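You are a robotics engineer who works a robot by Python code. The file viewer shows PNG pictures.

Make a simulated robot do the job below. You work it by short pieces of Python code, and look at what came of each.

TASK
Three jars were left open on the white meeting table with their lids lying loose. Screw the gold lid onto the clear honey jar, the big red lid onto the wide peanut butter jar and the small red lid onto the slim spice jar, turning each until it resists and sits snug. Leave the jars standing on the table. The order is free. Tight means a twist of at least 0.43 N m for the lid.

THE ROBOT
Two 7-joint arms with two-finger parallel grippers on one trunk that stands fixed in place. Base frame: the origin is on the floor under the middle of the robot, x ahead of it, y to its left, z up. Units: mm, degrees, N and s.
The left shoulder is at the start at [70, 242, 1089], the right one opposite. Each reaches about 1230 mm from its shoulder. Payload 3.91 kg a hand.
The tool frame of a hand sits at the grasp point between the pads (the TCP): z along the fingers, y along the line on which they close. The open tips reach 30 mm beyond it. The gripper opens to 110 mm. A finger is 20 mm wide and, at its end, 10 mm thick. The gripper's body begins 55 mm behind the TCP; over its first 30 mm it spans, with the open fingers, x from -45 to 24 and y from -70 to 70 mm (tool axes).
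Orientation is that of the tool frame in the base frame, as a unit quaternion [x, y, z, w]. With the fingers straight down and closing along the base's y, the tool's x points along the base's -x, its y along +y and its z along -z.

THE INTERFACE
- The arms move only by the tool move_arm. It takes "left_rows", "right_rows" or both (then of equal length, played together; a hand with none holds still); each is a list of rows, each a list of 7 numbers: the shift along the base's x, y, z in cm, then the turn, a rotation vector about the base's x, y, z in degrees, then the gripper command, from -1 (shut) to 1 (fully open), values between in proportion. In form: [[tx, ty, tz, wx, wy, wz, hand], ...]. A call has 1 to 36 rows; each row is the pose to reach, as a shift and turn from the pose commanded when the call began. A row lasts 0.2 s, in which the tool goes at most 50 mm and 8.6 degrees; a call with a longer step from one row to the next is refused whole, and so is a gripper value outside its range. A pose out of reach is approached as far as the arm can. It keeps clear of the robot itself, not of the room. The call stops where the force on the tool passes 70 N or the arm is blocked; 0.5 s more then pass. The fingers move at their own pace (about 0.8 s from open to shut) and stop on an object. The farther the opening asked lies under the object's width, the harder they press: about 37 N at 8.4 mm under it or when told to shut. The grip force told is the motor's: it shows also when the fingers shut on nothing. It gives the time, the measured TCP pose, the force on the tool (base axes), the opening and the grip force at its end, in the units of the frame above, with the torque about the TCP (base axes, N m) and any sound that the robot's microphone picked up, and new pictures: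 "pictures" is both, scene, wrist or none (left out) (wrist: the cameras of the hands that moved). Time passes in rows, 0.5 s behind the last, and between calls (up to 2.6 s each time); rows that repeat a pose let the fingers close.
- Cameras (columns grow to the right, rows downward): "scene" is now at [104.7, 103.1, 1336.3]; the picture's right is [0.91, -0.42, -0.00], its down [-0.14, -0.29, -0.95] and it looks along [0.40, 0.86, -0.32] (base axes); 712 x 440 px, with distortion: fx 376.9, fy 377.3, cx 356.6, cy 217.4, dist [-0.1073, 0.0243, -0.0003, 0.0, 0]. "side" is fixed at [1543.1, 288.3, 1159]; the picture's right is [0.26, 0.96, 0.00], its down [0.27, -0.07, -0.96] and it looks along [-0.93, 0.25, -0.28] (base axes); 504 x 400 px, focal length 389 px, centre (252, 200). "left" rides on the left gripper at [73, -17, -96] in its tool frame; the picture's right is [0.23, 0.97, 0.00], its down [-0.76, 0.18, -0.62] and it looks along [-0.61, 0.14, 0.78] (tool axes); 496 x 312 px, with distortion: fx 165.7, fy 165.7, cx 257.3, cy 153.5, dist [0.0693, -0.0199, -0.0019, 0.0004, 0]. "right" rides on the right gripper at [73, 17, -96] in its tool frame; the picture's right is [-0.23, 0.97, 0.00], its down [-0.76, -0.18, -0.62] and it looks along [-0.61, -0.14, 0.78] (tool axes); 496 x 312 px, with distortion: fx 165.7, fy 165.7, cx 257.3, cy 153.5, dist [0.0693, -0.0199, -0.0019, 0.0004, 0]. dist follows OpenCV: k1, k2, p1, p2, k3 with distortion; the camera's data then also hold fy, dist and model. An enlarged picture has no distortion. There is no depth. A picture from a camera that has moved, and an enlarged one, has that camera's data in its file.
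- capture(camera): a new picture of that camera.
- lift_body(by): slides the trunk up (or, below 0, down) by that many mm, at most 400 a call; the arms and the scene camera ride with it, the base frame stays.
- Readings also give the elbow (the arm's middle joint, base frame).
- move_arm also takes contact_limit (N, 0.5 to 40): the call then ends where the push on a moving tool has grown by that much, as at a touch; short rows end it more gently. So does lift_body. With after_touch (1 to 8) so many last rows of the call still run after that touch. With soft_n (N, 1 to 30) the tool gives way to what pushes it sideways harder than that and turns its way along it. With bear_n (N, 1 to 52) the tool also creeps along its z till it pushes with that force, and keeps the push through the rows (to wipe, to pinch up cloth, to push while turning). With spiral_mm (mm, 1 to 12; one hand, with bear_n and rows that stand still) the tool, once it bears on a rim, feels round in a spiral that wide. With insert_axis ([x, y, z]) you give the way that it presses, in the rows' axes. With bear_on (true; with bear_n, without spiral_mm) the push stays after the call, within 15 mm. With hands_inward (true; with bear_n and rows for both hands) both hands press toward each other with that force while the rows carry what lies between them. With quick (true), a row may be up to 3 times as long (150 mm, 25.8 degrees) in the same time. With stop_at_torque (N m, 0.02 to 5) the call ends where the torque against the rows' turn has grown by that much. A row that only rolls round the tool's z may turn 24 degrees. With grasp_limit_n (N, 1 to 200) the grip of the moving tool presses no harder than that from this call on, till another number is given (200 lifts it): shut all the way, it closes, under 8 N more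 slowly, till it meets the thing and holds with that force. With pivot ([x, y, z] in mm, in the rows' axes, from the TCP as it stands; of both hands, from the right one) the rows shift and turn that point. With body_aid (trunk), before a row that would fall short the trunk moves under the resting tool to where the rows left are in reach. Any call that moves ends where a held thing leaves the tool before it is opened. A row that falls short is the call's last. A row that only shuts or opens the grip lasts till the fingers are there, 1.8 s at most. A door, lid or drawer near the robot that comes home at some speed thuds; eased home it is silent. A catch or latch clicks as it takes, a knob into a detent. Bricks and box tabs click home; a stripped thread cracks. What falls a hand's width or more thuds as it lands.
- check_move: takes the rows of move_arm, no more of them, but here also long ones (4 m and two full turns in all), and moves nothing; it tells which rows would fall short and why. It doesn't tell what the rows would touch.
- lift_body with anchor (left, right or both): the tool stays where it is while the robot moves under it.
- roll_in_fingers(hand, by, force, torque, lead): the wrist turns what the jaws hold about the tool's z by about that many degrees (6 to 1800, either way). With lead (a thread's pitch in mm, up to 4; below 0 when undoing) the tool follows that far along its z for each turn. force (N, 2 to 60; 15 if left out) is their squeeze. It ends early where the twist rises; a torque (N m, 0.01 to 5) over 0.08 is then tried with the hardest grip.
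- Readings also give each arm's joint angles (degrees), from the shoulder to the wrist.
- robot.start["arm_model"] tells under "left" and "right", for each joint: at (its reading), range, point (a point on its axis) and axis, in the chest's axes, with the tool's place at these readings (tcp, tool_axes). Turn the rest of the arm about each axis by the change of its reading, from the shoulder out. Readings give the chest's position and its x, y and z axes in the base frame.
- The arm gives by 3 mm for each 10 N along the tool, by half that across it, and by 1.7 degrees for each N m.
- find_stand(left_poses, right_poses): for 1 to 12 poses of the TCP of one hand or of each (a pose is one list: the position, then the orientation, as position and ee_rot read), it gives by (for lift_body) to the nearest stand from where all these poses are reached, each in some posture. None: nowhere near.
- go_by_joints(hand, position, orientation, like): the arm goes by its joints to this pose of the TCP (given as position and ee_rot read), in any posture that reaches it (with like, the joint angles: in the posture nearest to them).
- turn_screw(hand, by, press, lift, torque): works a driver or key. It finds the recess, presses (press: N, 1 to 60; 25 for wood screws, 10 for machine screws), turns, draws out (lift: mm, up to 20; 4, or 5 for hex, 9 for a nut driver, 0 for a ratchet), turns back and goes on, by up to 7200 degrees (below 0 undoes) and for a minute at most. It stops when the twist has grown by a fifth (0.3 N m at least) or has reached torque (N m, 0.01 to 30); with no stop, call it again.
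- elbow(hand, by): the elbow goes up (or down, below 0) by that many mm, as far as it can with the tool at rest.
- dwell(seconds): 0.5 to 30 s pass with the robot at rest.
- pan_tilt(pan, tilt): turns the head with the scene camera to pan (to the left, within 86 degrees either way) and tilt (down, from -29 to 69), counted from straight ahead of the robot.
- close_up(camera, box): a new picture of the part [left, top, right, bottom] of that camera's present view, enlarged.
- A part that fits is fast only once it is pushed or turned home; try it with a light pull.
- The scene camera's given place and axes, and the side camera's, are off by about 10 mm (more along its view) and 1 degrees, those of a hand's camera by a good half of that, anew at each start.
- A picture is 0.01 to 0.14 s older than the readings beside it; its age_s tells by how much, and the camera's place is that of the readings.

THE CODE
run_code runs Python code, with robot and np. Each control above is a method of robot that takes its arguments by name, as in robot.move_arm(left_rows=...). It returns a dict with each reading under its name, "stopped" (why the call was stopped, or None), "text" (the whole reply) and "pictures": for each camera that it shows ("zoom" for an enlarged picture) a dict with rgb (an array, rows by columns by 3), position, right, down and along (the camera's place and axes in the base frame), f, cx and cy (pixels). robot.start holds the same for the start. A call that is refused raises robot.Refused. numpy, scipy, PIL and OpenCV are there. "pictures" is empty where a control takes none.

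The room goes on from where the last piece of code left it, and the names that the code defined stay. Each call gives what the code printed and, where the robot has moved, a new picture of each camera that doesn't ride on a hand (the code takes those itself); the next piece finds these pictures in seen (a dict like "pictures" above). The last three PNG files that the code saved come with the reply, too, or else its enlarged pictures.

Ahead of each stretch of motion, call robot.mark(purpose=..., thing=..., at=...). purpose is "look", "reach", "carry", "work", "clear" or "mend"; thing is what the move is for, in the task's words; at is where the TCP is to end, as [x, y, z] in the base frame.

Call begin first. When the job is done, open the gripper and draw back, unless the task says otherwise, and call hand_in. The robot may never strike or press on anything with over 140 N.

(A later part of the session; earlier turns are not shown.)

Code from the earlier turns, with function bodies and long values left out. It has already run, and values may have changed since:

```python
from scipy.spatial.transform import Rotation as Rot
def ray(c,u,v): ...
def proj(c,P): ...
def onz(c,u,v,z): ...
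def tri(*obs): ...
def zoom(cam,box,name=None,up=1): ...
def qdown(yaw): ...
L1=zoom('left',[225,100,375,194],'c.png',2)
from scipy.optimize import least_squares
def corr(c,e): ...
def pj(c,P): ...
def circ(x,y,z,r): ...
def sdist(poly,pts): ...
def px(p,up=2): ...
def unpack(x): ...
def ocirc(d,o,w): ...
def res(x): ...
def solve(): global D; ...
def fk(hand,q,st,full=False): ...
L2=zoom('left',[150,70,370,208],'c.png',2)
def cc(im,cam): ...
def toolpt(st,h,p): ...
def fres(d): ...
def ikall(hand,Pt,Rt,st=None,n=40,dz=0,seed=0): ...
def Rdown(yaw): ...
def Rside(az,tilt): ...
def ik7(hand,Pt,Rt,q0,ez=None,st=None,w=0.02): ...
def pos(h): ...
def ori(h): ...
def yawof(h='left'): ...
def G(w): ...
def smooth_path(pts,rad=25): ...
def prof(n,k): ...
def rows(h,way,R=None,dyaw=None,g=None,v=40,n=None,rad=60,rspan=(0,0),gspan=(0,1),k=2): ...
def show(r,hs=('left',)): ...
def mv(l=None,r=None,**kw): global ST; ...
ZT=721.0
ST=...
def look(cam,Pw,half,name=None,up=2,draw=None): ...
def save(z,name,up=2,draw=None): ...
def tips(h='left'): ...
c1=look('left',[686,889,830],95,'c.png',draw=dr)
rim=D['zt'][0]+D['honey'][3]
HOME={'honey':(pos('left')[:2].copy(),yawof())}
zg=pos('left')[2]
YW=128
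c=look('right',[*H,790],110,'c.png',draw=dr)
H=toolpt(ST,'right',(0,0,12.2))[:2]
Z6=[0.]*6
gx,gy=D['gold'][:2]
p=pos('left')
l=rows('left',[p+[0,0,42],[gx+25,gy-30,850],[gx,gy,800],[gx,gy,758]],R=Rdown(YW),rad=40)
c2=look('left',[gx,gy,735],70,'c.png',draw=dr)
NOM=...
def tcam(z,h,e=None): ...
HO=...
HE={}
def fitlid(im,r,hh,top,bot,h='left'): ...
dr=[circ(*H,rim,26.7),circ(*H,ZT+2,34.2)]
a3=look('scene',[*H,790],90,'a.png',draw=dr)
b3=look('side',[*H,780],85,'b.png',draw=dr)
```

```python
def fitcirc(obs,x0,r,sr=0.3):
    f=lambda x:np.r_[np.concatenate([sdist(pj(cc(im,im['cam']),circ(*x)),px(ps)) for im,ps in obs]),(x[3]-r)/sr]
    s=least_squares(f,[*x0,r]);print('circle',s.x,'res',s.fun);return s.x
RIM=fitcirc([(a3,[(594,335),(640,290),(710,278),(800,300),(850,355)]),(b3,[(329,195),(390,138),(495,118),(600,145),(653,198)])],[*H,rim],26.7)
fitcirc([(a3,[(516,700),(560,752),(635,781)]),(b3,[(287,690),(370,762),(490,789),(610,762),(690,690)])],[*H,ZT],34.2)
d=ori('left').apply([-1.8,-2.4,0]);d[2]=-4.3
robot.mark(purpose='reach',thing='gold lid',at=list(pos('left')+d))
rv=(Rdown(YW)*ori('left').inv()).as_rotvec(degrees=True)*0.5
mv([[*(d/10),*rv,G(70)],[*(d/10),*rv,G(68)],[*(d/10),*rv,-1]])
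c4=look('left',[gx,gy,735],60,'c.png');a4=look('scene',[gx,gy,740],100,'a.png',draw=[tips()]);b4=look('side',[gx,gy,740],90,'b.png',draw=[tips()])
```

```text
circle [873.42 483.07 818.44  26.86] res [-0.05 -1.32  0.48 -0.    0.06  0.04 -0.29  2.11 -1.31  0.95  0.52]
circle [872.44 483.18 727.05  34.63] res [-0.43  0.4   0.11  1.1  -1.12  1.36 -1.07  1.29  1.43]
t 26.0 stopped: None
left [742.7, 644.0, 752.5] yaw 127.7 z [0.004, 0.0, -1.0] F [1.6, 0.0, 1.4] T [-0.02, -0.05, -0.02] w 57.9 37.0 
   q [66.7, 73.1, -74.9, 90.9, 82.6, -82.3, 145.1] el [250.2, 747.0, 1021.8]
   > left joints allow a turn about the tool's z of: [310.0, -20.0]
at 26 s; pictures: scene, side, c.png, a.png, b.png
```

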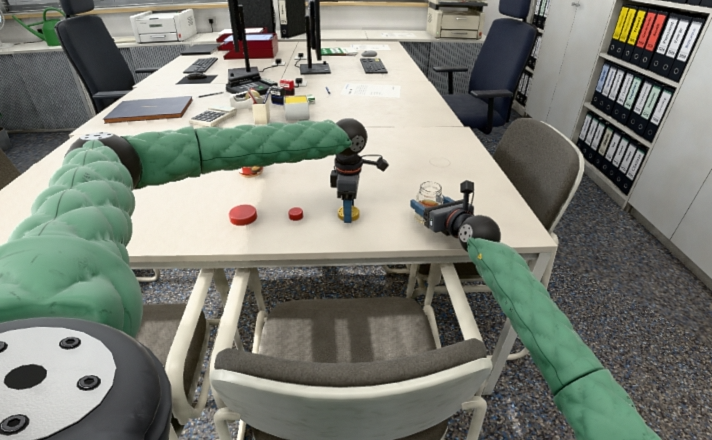

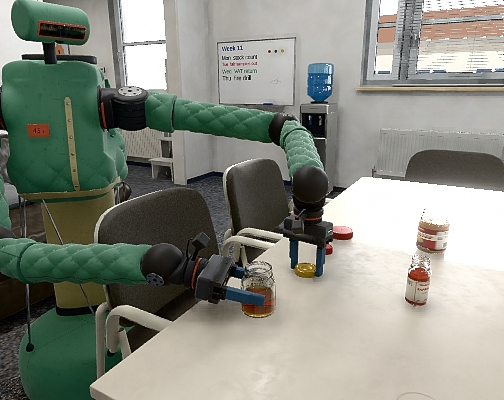

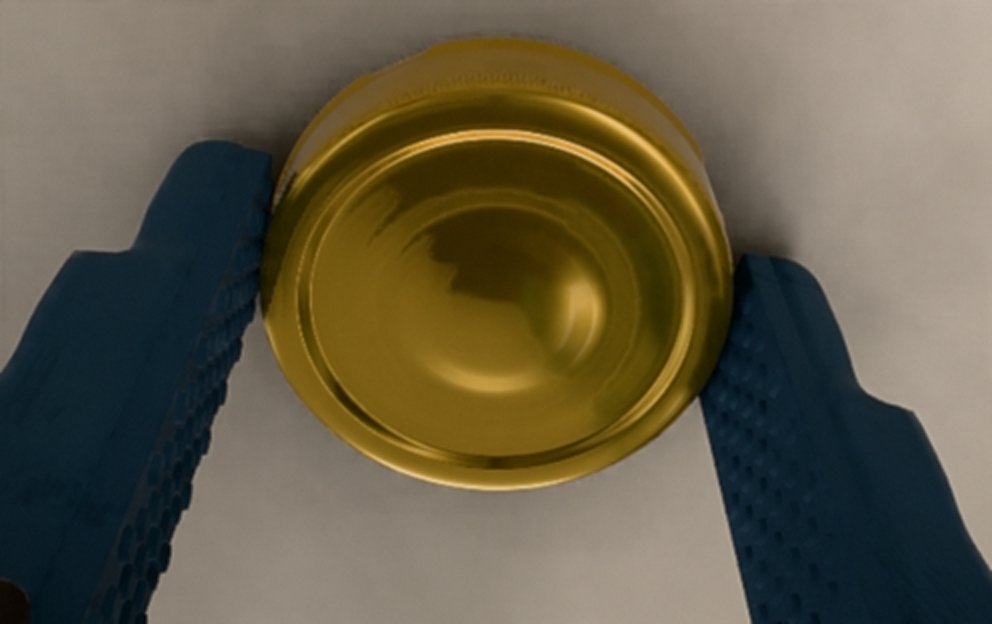

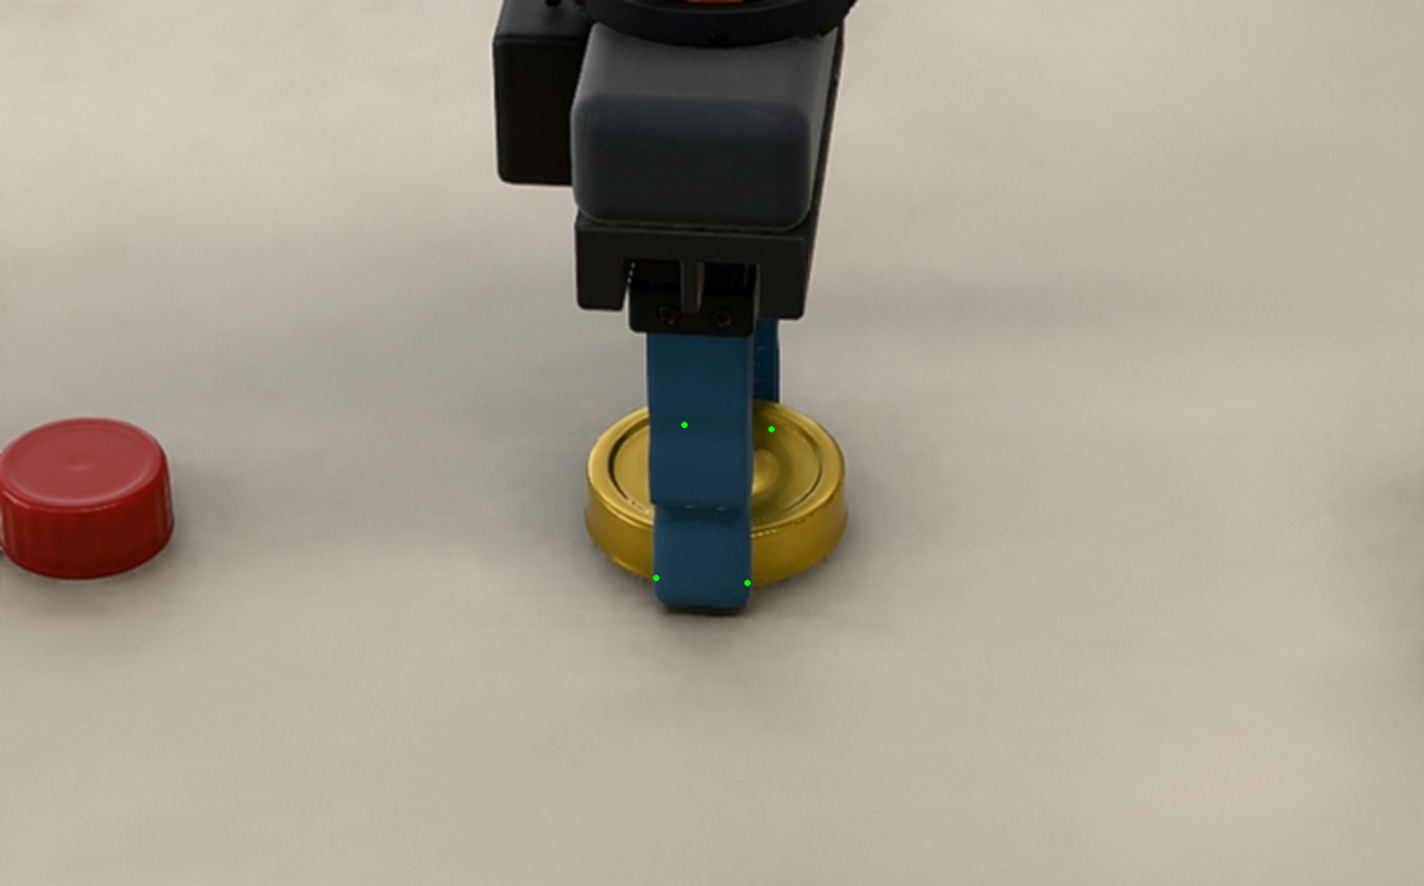

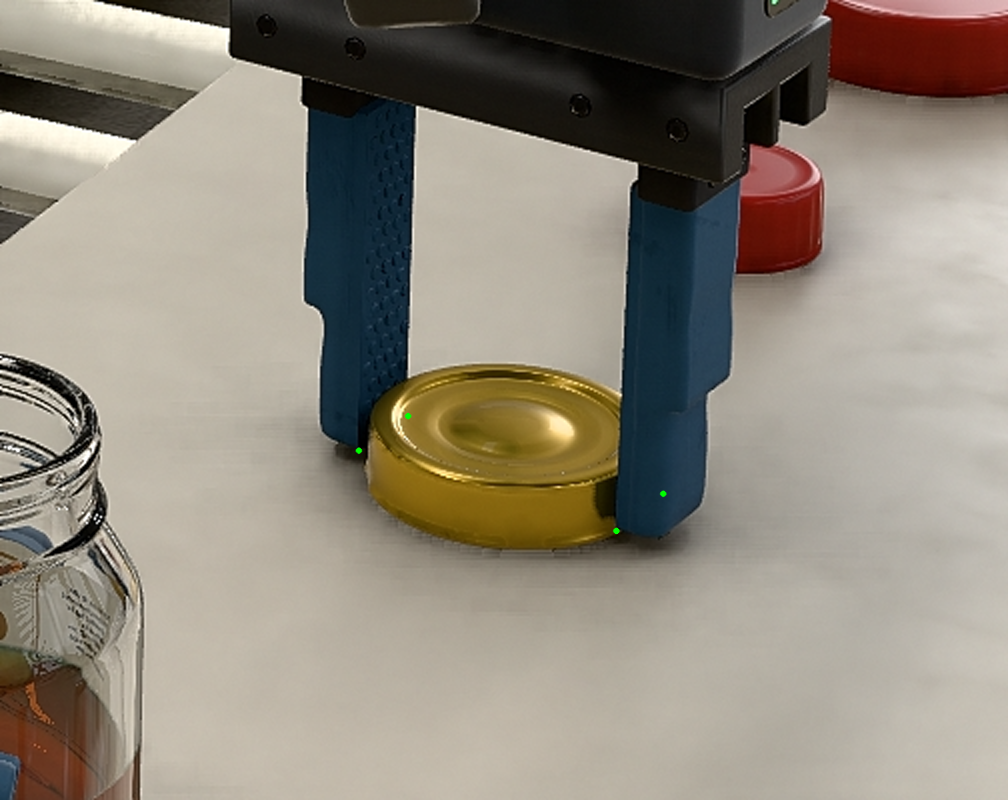

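```python
fitlid(c4,29.2,13.5,[(262,315),(310,415),(400,473),(500,491),(600,471),(690,405),(733,290)],[(500,37),(610,63),(330,108)])
p=pos('left');T=np.array([RIM[0]-.3,RIM[1],854.])
l=rows('left',[p+[0,0,40],[790,585,868],T+[0,0,18],T],R=Rdown(YW),rad=35)
print(np.array(l)[:,:3]*10+p)
r=[[0,0,-0.32*min(1,(i+1)/4),0,0,0,-1] for i in range(len(l))]
robot.mark(purpose='carry',thing='gold lid',at=[T[0],T[1],840])
mv(l,r)
def trio(Pw,dr=None,hs=(75,70,65)):
    return look('scene',Pw,hs[0],'a.png',draw=dr),look('side',Pw,hs[1],'b.png',draw=dr),look('right',Pw,hs[2],'c.png')
a5,b5,c5=trio([*RIM[:2],812],[circ(*RIM[:2],815.8,26.8),circ(*toolpt(ST,'left',(0,0,31.5)),29.2)])
```

```text
lid in tool: x,y,zbottom,r [-0.01 -0.16 32.02 29.18] [-0.57  0.91  0.46  0.5   0.13 -0.78 -0.98  0.85  1.23 -1.56 -0.12]
[[742.7  644.   761.95]
 [744.45 641.82 784.58]
 [756.79 626.43 814.88]
 [772.89 606.34 840.69]
 [791.33 583.45 861.81]
 [813.69 555.95 869.14]
 [836.72 527.71 870.25]
 [859.74 499.48 870.79]
 [872.83 483.43 863.39]
 [873.12 483.07 854.  ]]
t 28.5 stopped: None
left [874.0, 485.0, 857.7] yaw 128.3 z [-0.001, 0.003, -1.0] F [-0.3, -0.5, 0.3] T [0.02, 0.04, 0.0] w 57.9 36.9 
   q [76.6, 55.2, -72.8, 82.9, 81.0, -95.0, 154.4] el [400.7, 667.2, 1021.4]
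right [869.6, 472.3, 770.8] yaw -116.9 z [0.419, 0.891, -0.174] F [-0.1, 1.3, 3.3] T [-0.01, 0.0, -0.03] w 69.7 36.9 
   q [51.9, -10.7, -60.6, 60.8, -117.6, 18.4, -23.3] el [495.4, -109.6, 779.0]
   > left joints allow a turn about the tool's z of: [320.0, -20.0]
   > right joints allow a turn about the tool's z of: [50.0, -220.0]
at 28 s; pictures: scene, side, a.png, b.png, c.png
```

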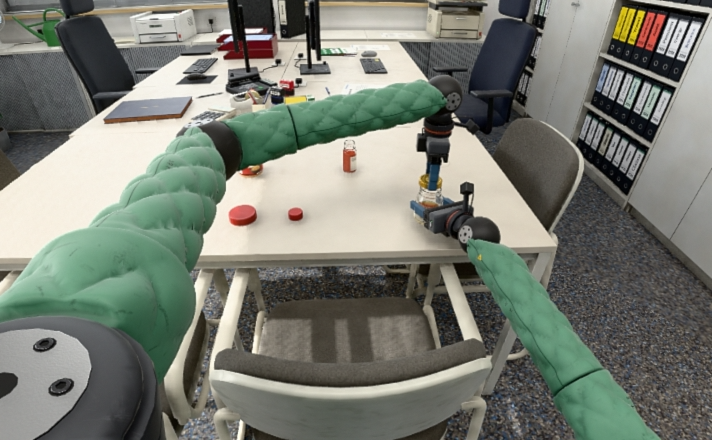

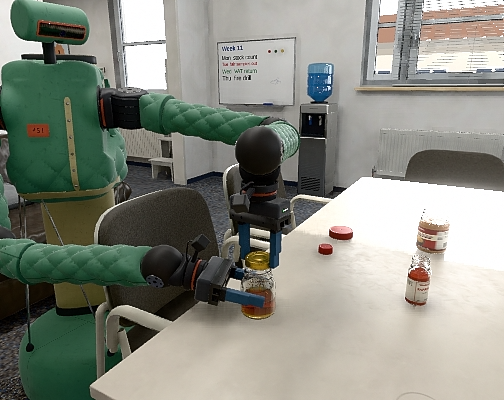

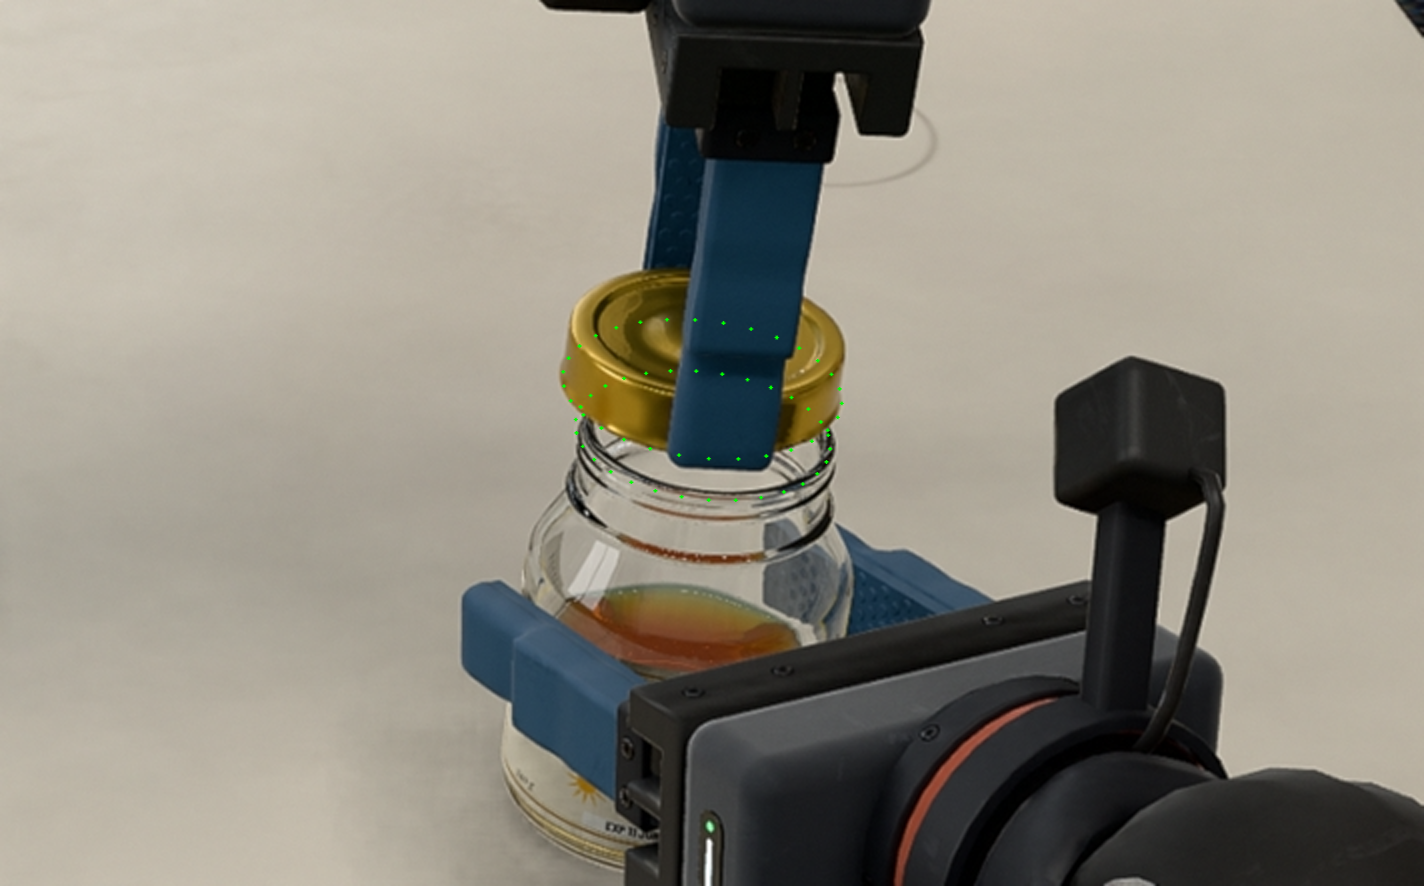

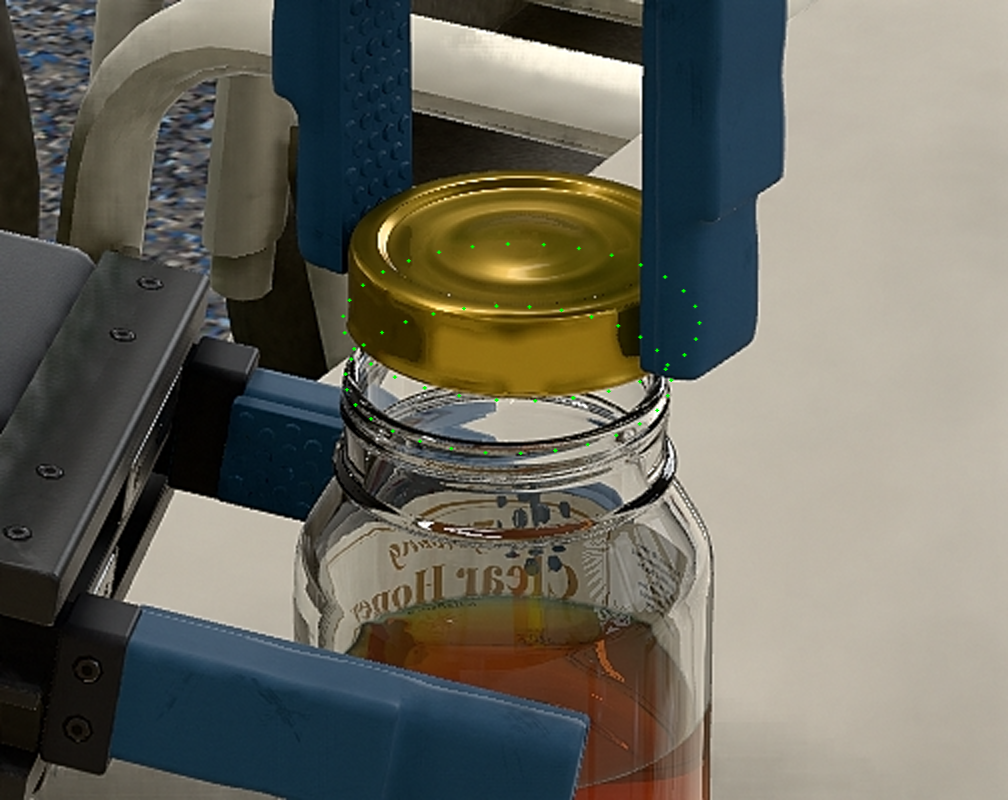

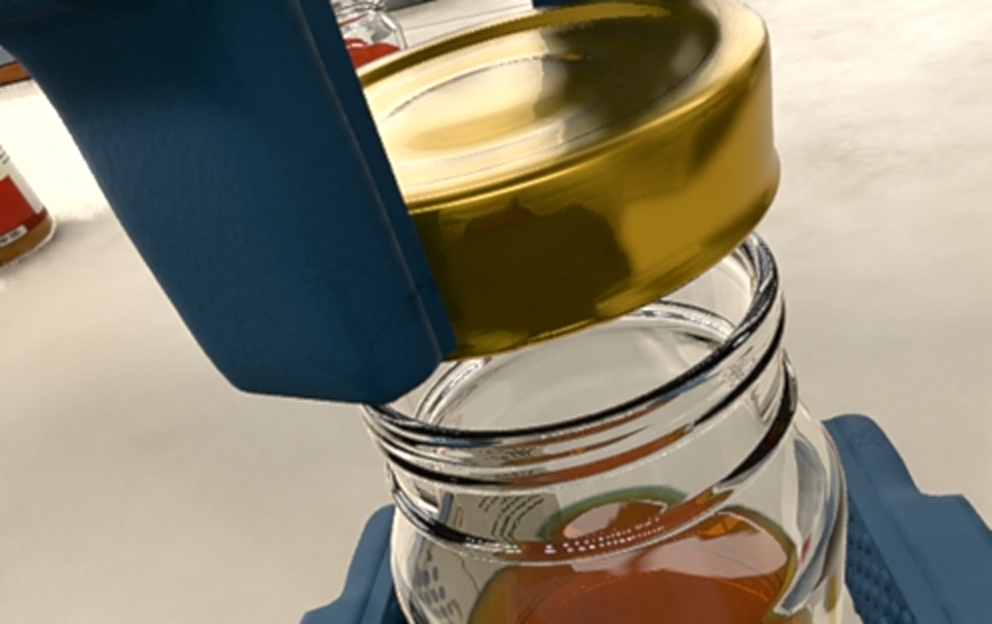

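```python
def wcam(z,h,st=None):
    st=st or ST;t=tcam(z,h);R=Rot.from_quat(st[h+'_ee_rot'])
    return {**t,'position':toolpt(st,h,t['position']),'right':R.apply(t['right']),'down':R.apply(t['down']),'along':R.apply(t['along'])}
def camof(z): return wcam(z,z['cam']) if z['cam'] in('left','right') else cc(z,z['cam'])
def fitcyl(obs,x0,r,hh,fil=.6):
    def f(x): return np.r_[np.concatenate([sdist(pj(camof(im),circ(x[0],x[1],x[2]+(hh-fil if w=='t' else 0),x[3]-(fil if w=='t' else 0))),px(ps)) for im,w,ps in obs]),(x[3]-r)/.1]
    s=least_squares(f,[*x0,r]);print('cyl',s.x,'rms %.2f'%np.sqrt((s.fun**2).mean()));return s.x
fitcyl([(a5,'b',[(561,378),(843,398),(610,433),(660,447),(810,437)]),(a5,'t',[(650,268),(590,291),(830,315)]),(b5,'b',[(347,322),(400,372),(520,395),(620,385)]),(b5,'t',[(520,171),(420,186),(610,180)])],[874,485,826],29.2,13.5)
fitcyl([(c5,'b',[(460,360),(560,331),(680,290),(750,235),(780,170)]),(c5,'t',[(380,58),(500,13),(768,35)])],[874,485,826],29.2,13.5)
fitcyl([(c5,'b',[(782,275),(756,233),(362,405)])],[874,483,816],26.8,0)
# bead ring in each view
fitcyl([(a5,'b',[(566,485),(832,510),(610,540),(720,565),(800,548)]),(b5,'b',[(334,465),(678,465),(400,521),(500,541),(620,522)])],[874,483,802],28.3,0)
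fitcyl([(c5,'b',[(386,480),(430,540),(540,563),(660,530),(760,460),(799,395)])],[874,483,802],28.3,0)
```

```text
cyl [873.83 485.53 826.78  29.17] rms 0.78
cyl [875.56 485.47 826.21  29.19] rms 1.42
cyl [876.45 483.46 814.28  26.8 ] rms 0.00
cyl [873.76 482.52 801.21  28.33] rms 0.78
cyl [875.49 482.57 801.02  28.3 ] rms 1.30
at 28 s; pictures: none, as the robot has not moved
```

```python
robot.mark(purpose='carry',thing='gold lid',at=[874,482.2,840])
mv([[0,-.28,-.5,0,0,0,-1]]+[[0,-.28,-z,0,0,0,-1] for z in (.9,1.2,1.5,1.8,2.1,2.4)],contact_limit=6);show(ST,['right'])
a6,b6,c6=trio([*RIM[:2],812],[circ(873.8,482.5,801.2,28.3),circ(*toolpt(ST,'left',(0,0,31.2)),29.2)])
```

```text
t 30.3 stopped: stopped in row 7 (left hand): the force on the tool changed by as much as was asked; the commanded pose now lies on the row's line, as far along as the tool got
left [874.5, 481.7, 843.2] yaw 128.2 z [0.001, 0.006, -1.0] F [2.2, 2.0, 1.8] T [0.01, -0.02, -0.01] w 57.9 37.1 
   q [75.3, 55.0, -72.7, 83.2, 80.2, -93.8, 154.9] el [401.6, 662.8, 1013.4]
   > left joints allow a turn about the tool's z of: [320.0, -20.0]
   > stopped in row 7 (left hand): the force on the tool changed by as much as was asked; the commanded pose now lies on the row's line, as far along as the tool got
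t 30.3 stopped: stopped in row 7 (left hand): the force on the tool changed by as much as was asked; the commanded pose now lies on the row's line, as far along as the tool got
right [869.2, 472.1, 770.8] yaw -117.1 z [0.417, 0.891, -0.178] F [-1.9, -1.0, -0.5] T [0.04, 0.07, 0.01] w 69.7 36.8 
   q [51.8, -10.7, -60.5, 60.9, -117.8, 18.5, -23.1] el [490.8, -108.2, 780.0]
   > left joints allow a turn about the tool's z of: [320.0, -20.0]
   > stopped in row 7 (left hand): the force on the tool changed by as much as was asked; the commanded pose now lies on the row's line, as far along as the tool got
at 30 s; pictures: scene, side, a.png, b.png, c.png
```

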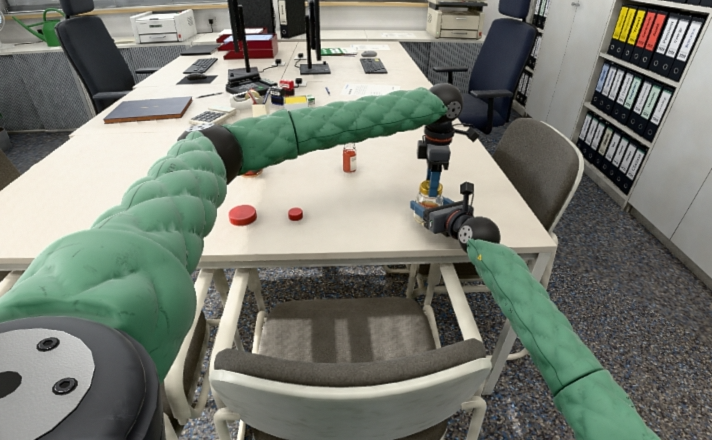

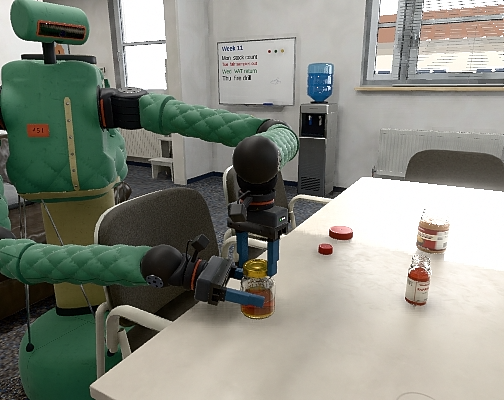

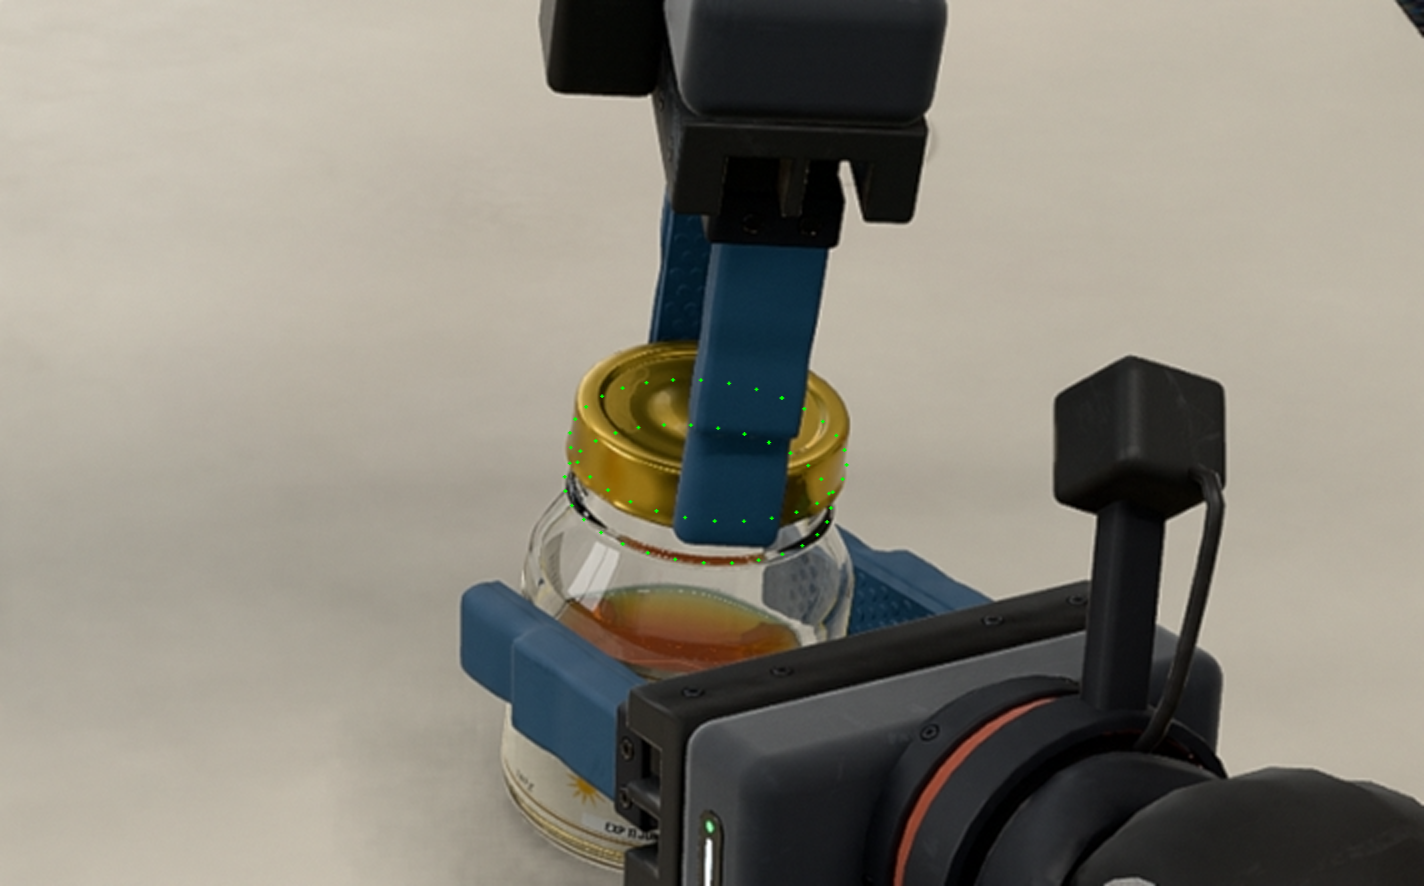

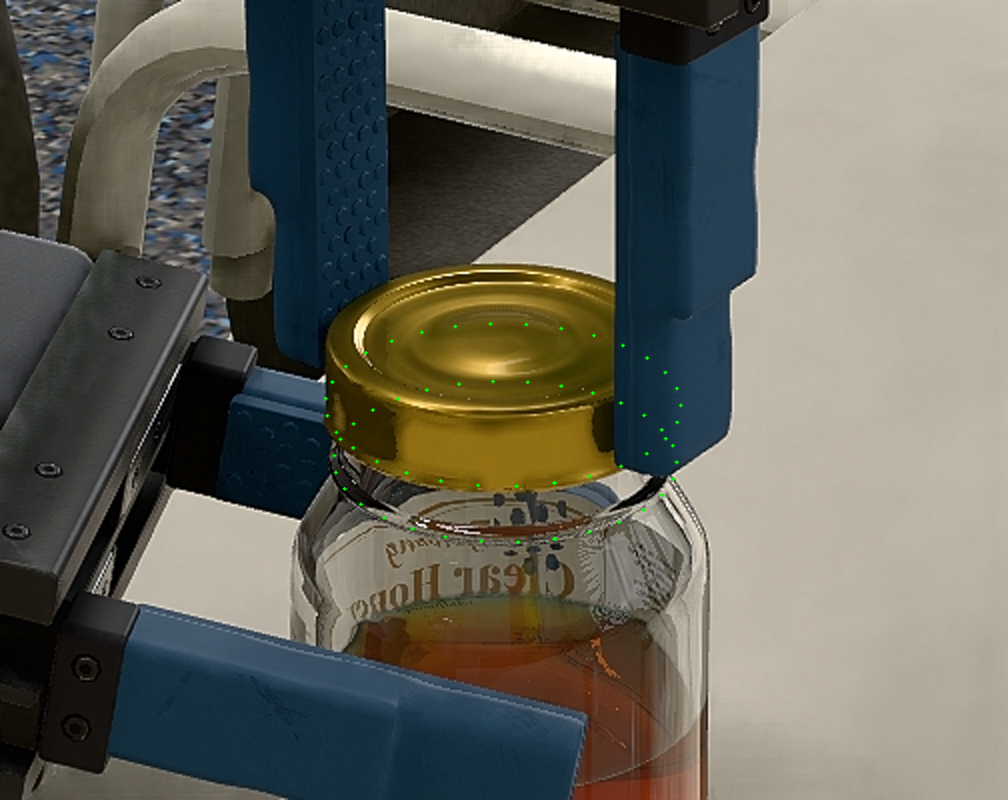

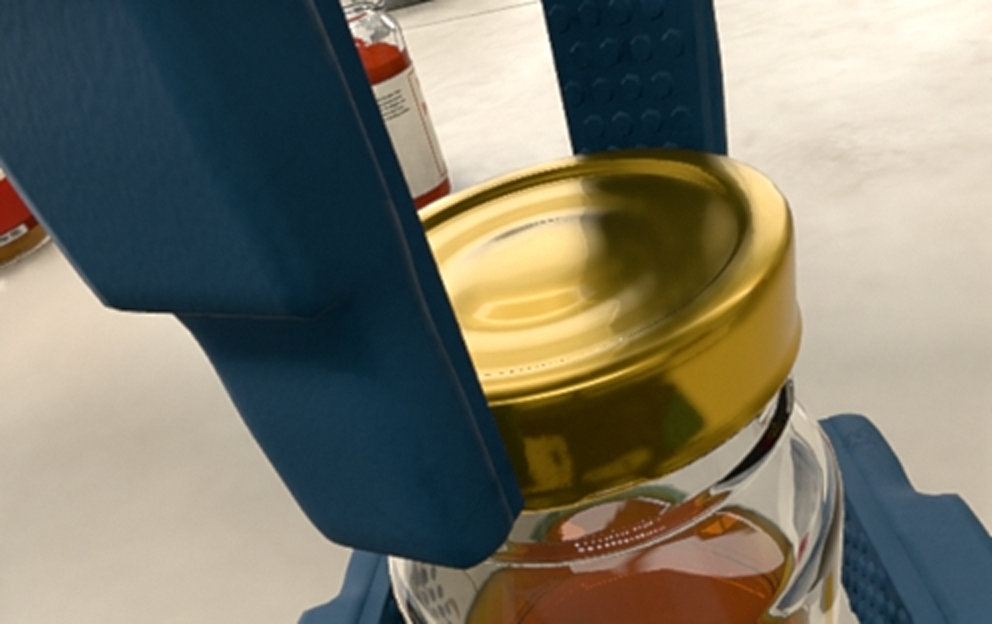

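```python
def turnrows(total,step,first=None):
    a=[];x=0
    while x<total-1e-6 and len(a)<36:
        x=min(total,x+(first if (first and not a) else step));a.append([0,0,0,0,0,-float(x),-1])
    return a
l=turnrows(305,10,6);ck=robot.check_move(left_rows=l)['text'];print(ck)
if ck.startswith('every'):
    robot.mark(purpose='work',thing='gold lid',at=list(pos('left')-[0,0,4]))
    mv(l,bear_n=6,stop_at_torque=0.25,grasp_limit_n=24);show(ST,['right'])
    a7,b7,c7=trio([*RIM[:2],812],[circ(873.8,482.5,801.2,28.3)])
```

```text
every row is in reach
t 36.2 stopped: stopped in row 28 (left hand): the torque grew by the amount asked; the commanded pose is now the measured one
left [873.8, 481.7, 838.5] yaw -125.4 z [-0.001, -0.003, -1.0] F [-1.1, -0.3, 1.7] T [-0.05, 0.03, -0.35] w 58.4 22.9 
   q [74.9, 55.0, -72.3, 83.0, 80.5, -93.7, -99.1] el [403.5, 665.6, 1008.4]
   > left joints allow a turn about the tool's z of: [70.0, -270.0]
   > stopped in row 28 (left hand): the torque grew by the amount asked; the commanded pose is now the measured one
t 36.2 stopped: stopped in row 28 (left hand): the torque grew by the amount asked; the commanded pose is now the measured one
right [868.2, 469.2, 771.1] yaw -117.7 z [0.414, 0.892, -0.181] F [1.6, 0.0, -3.7] T [0.07, 0.07, 0.37] w 69.7 37.2 
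   q [51.9, -10.6, -60.5, 61.0, -117.7, 18.9, -23.0] el [493.0, -113.0, 780.8]
   > left joints allow a turn about the tool's z of: [70.0, -270.0]
   > stopped in row 28 (left hand): the torque grew by the amount asked; the commanded pose is now the measured one
at 36 s; pictures: scene, side, a.png, b.png, c.png
```

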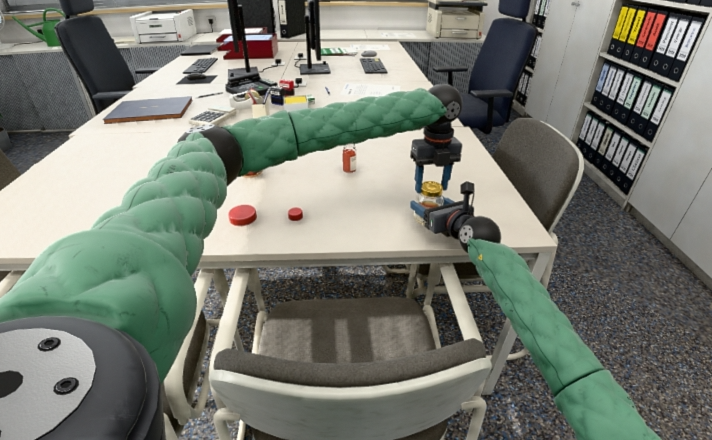

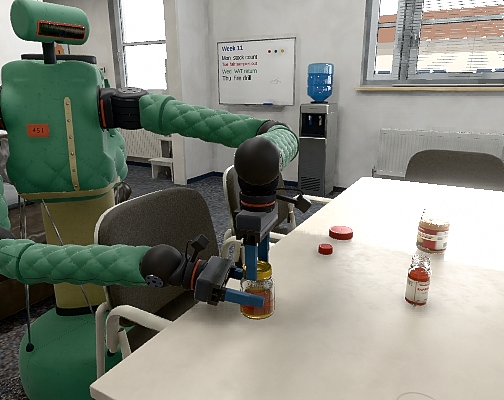

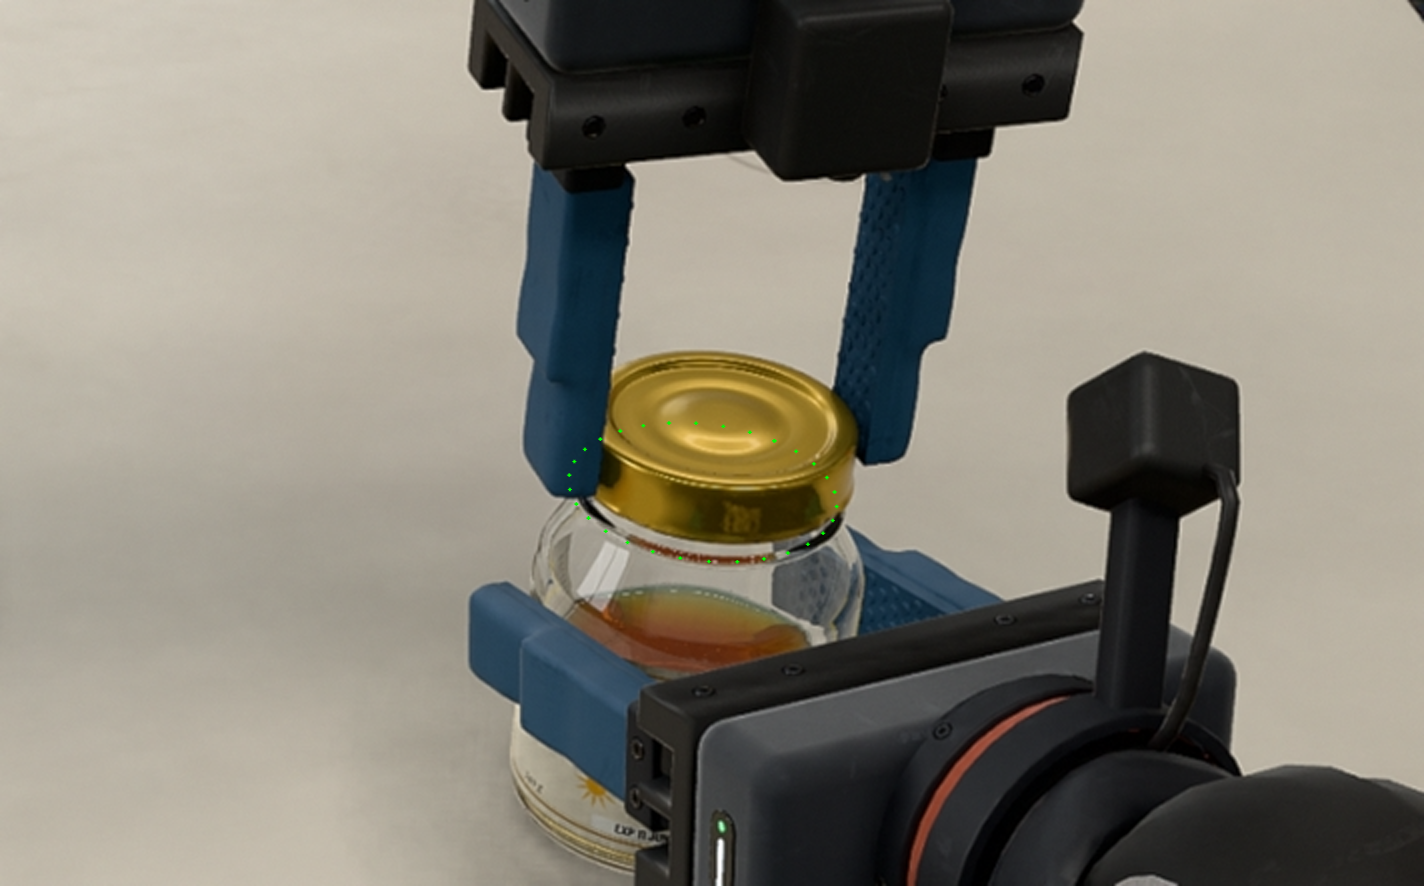

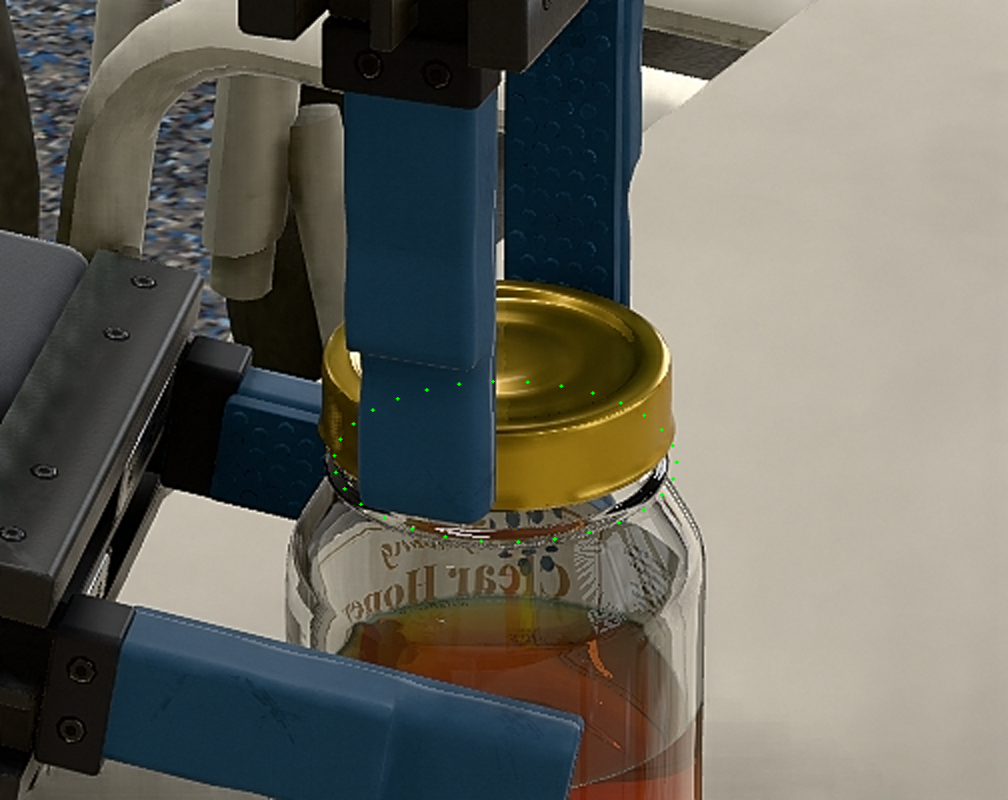

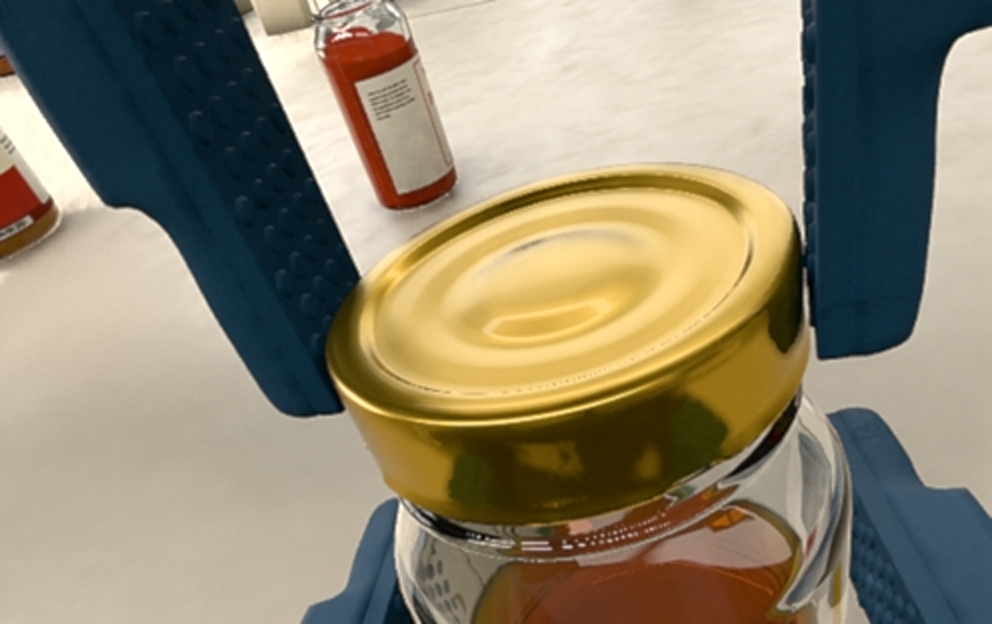

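```python
robot.mark(purpose='work',thing='gold lid',at=list(pos('left')))
mv(turnrows(10,3.4),grasp_limit_n=200);show(ST,['right'])
```

```text
t 37.2 stopped: None
left [875.1, 481.4, 838.6] yaw -133.5 z [0.007, -0.001, -1.0] F [4.7, -0.5, 0.0] T [-0.08, -0.13, 0.55] w 58.0 36.7 
   q [74.9, 55.0, -72.3, 83.2, 80.2, -93.3, -107.1] el [400.2, 661.3, 1010.6]
   > left joints allow a turn about the tool's z of: [60.0, -280.0]
t 37.2 stopped: None
right [870.7, 471.5, 770.5] yaw -116.4 z [0.439, 0.88, -0.179] F [-4.9, 0.0, -1.8] T [-0.01, -0.18, -0.44] w 69.7 37.2 
   q [50.9, -11.1, -59.2, 61.3, -123.0, 18.9, -19.8] el [487.5, -106.4, 772.9]
   > left joints allow a turn about the tool's z of: [60.0, -280.0]
at 37 s; pictures: scene, side
```

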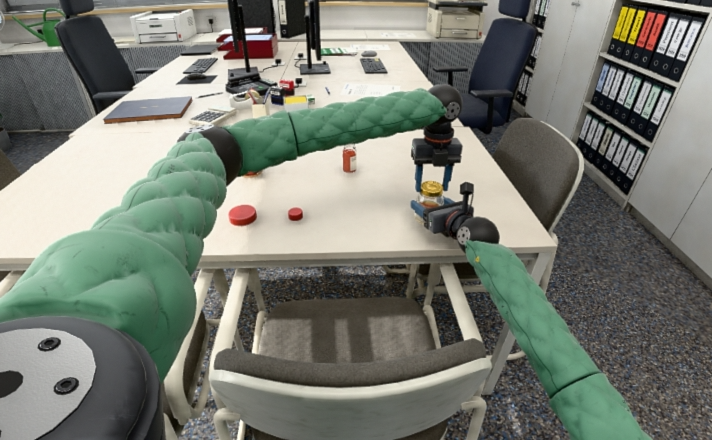

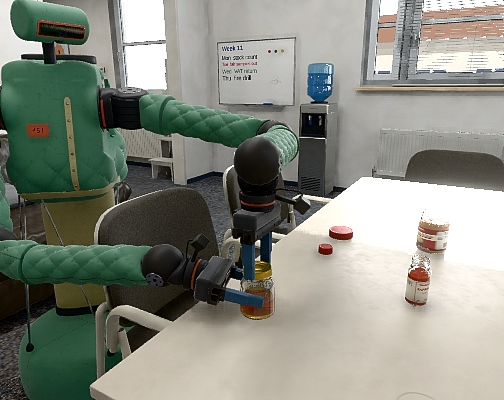

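```python
mv(turnrows(5,2.5));show(ST,['right'])
a8,b8,c8=trio([*RIM[:2],800])
```

```text
t 38.1 stopped: None
left [875.0, 481.0, 838.6] yaw -138.7 z [0.01, 0.002, -1.0] F [5.7, -0.7, 2.4] T [0.0, -0.13, 0.62] w 58.0 36.3 
   q [74.9, 55.0, -72.3, 83.3, 80.1, -93.2, -112.2] el [400.2, 661.3, 1010.6]
   > left joints allow a turn about the tool's z of: [50.0, -290.0]
t 38.1 stopped: None
right [870.6, 471.3, 770.6] yaw -116.3 z [0.442, 0.879, -0.178] F [-5.0, 0.9, -0.7] T [-0.12, -0.14, -0.57] w 69.7 37.6 
   q [50.8, -11.1, -59.0, 61.4, -123.7, 19.0, -19.3] el [487.2, -107.5, 769.5]
   > left joints allow a turn about the tool's z of: [50.0, -290.0]
at 38 s; pictures: scene, side, a.png, b.png, c.png
```

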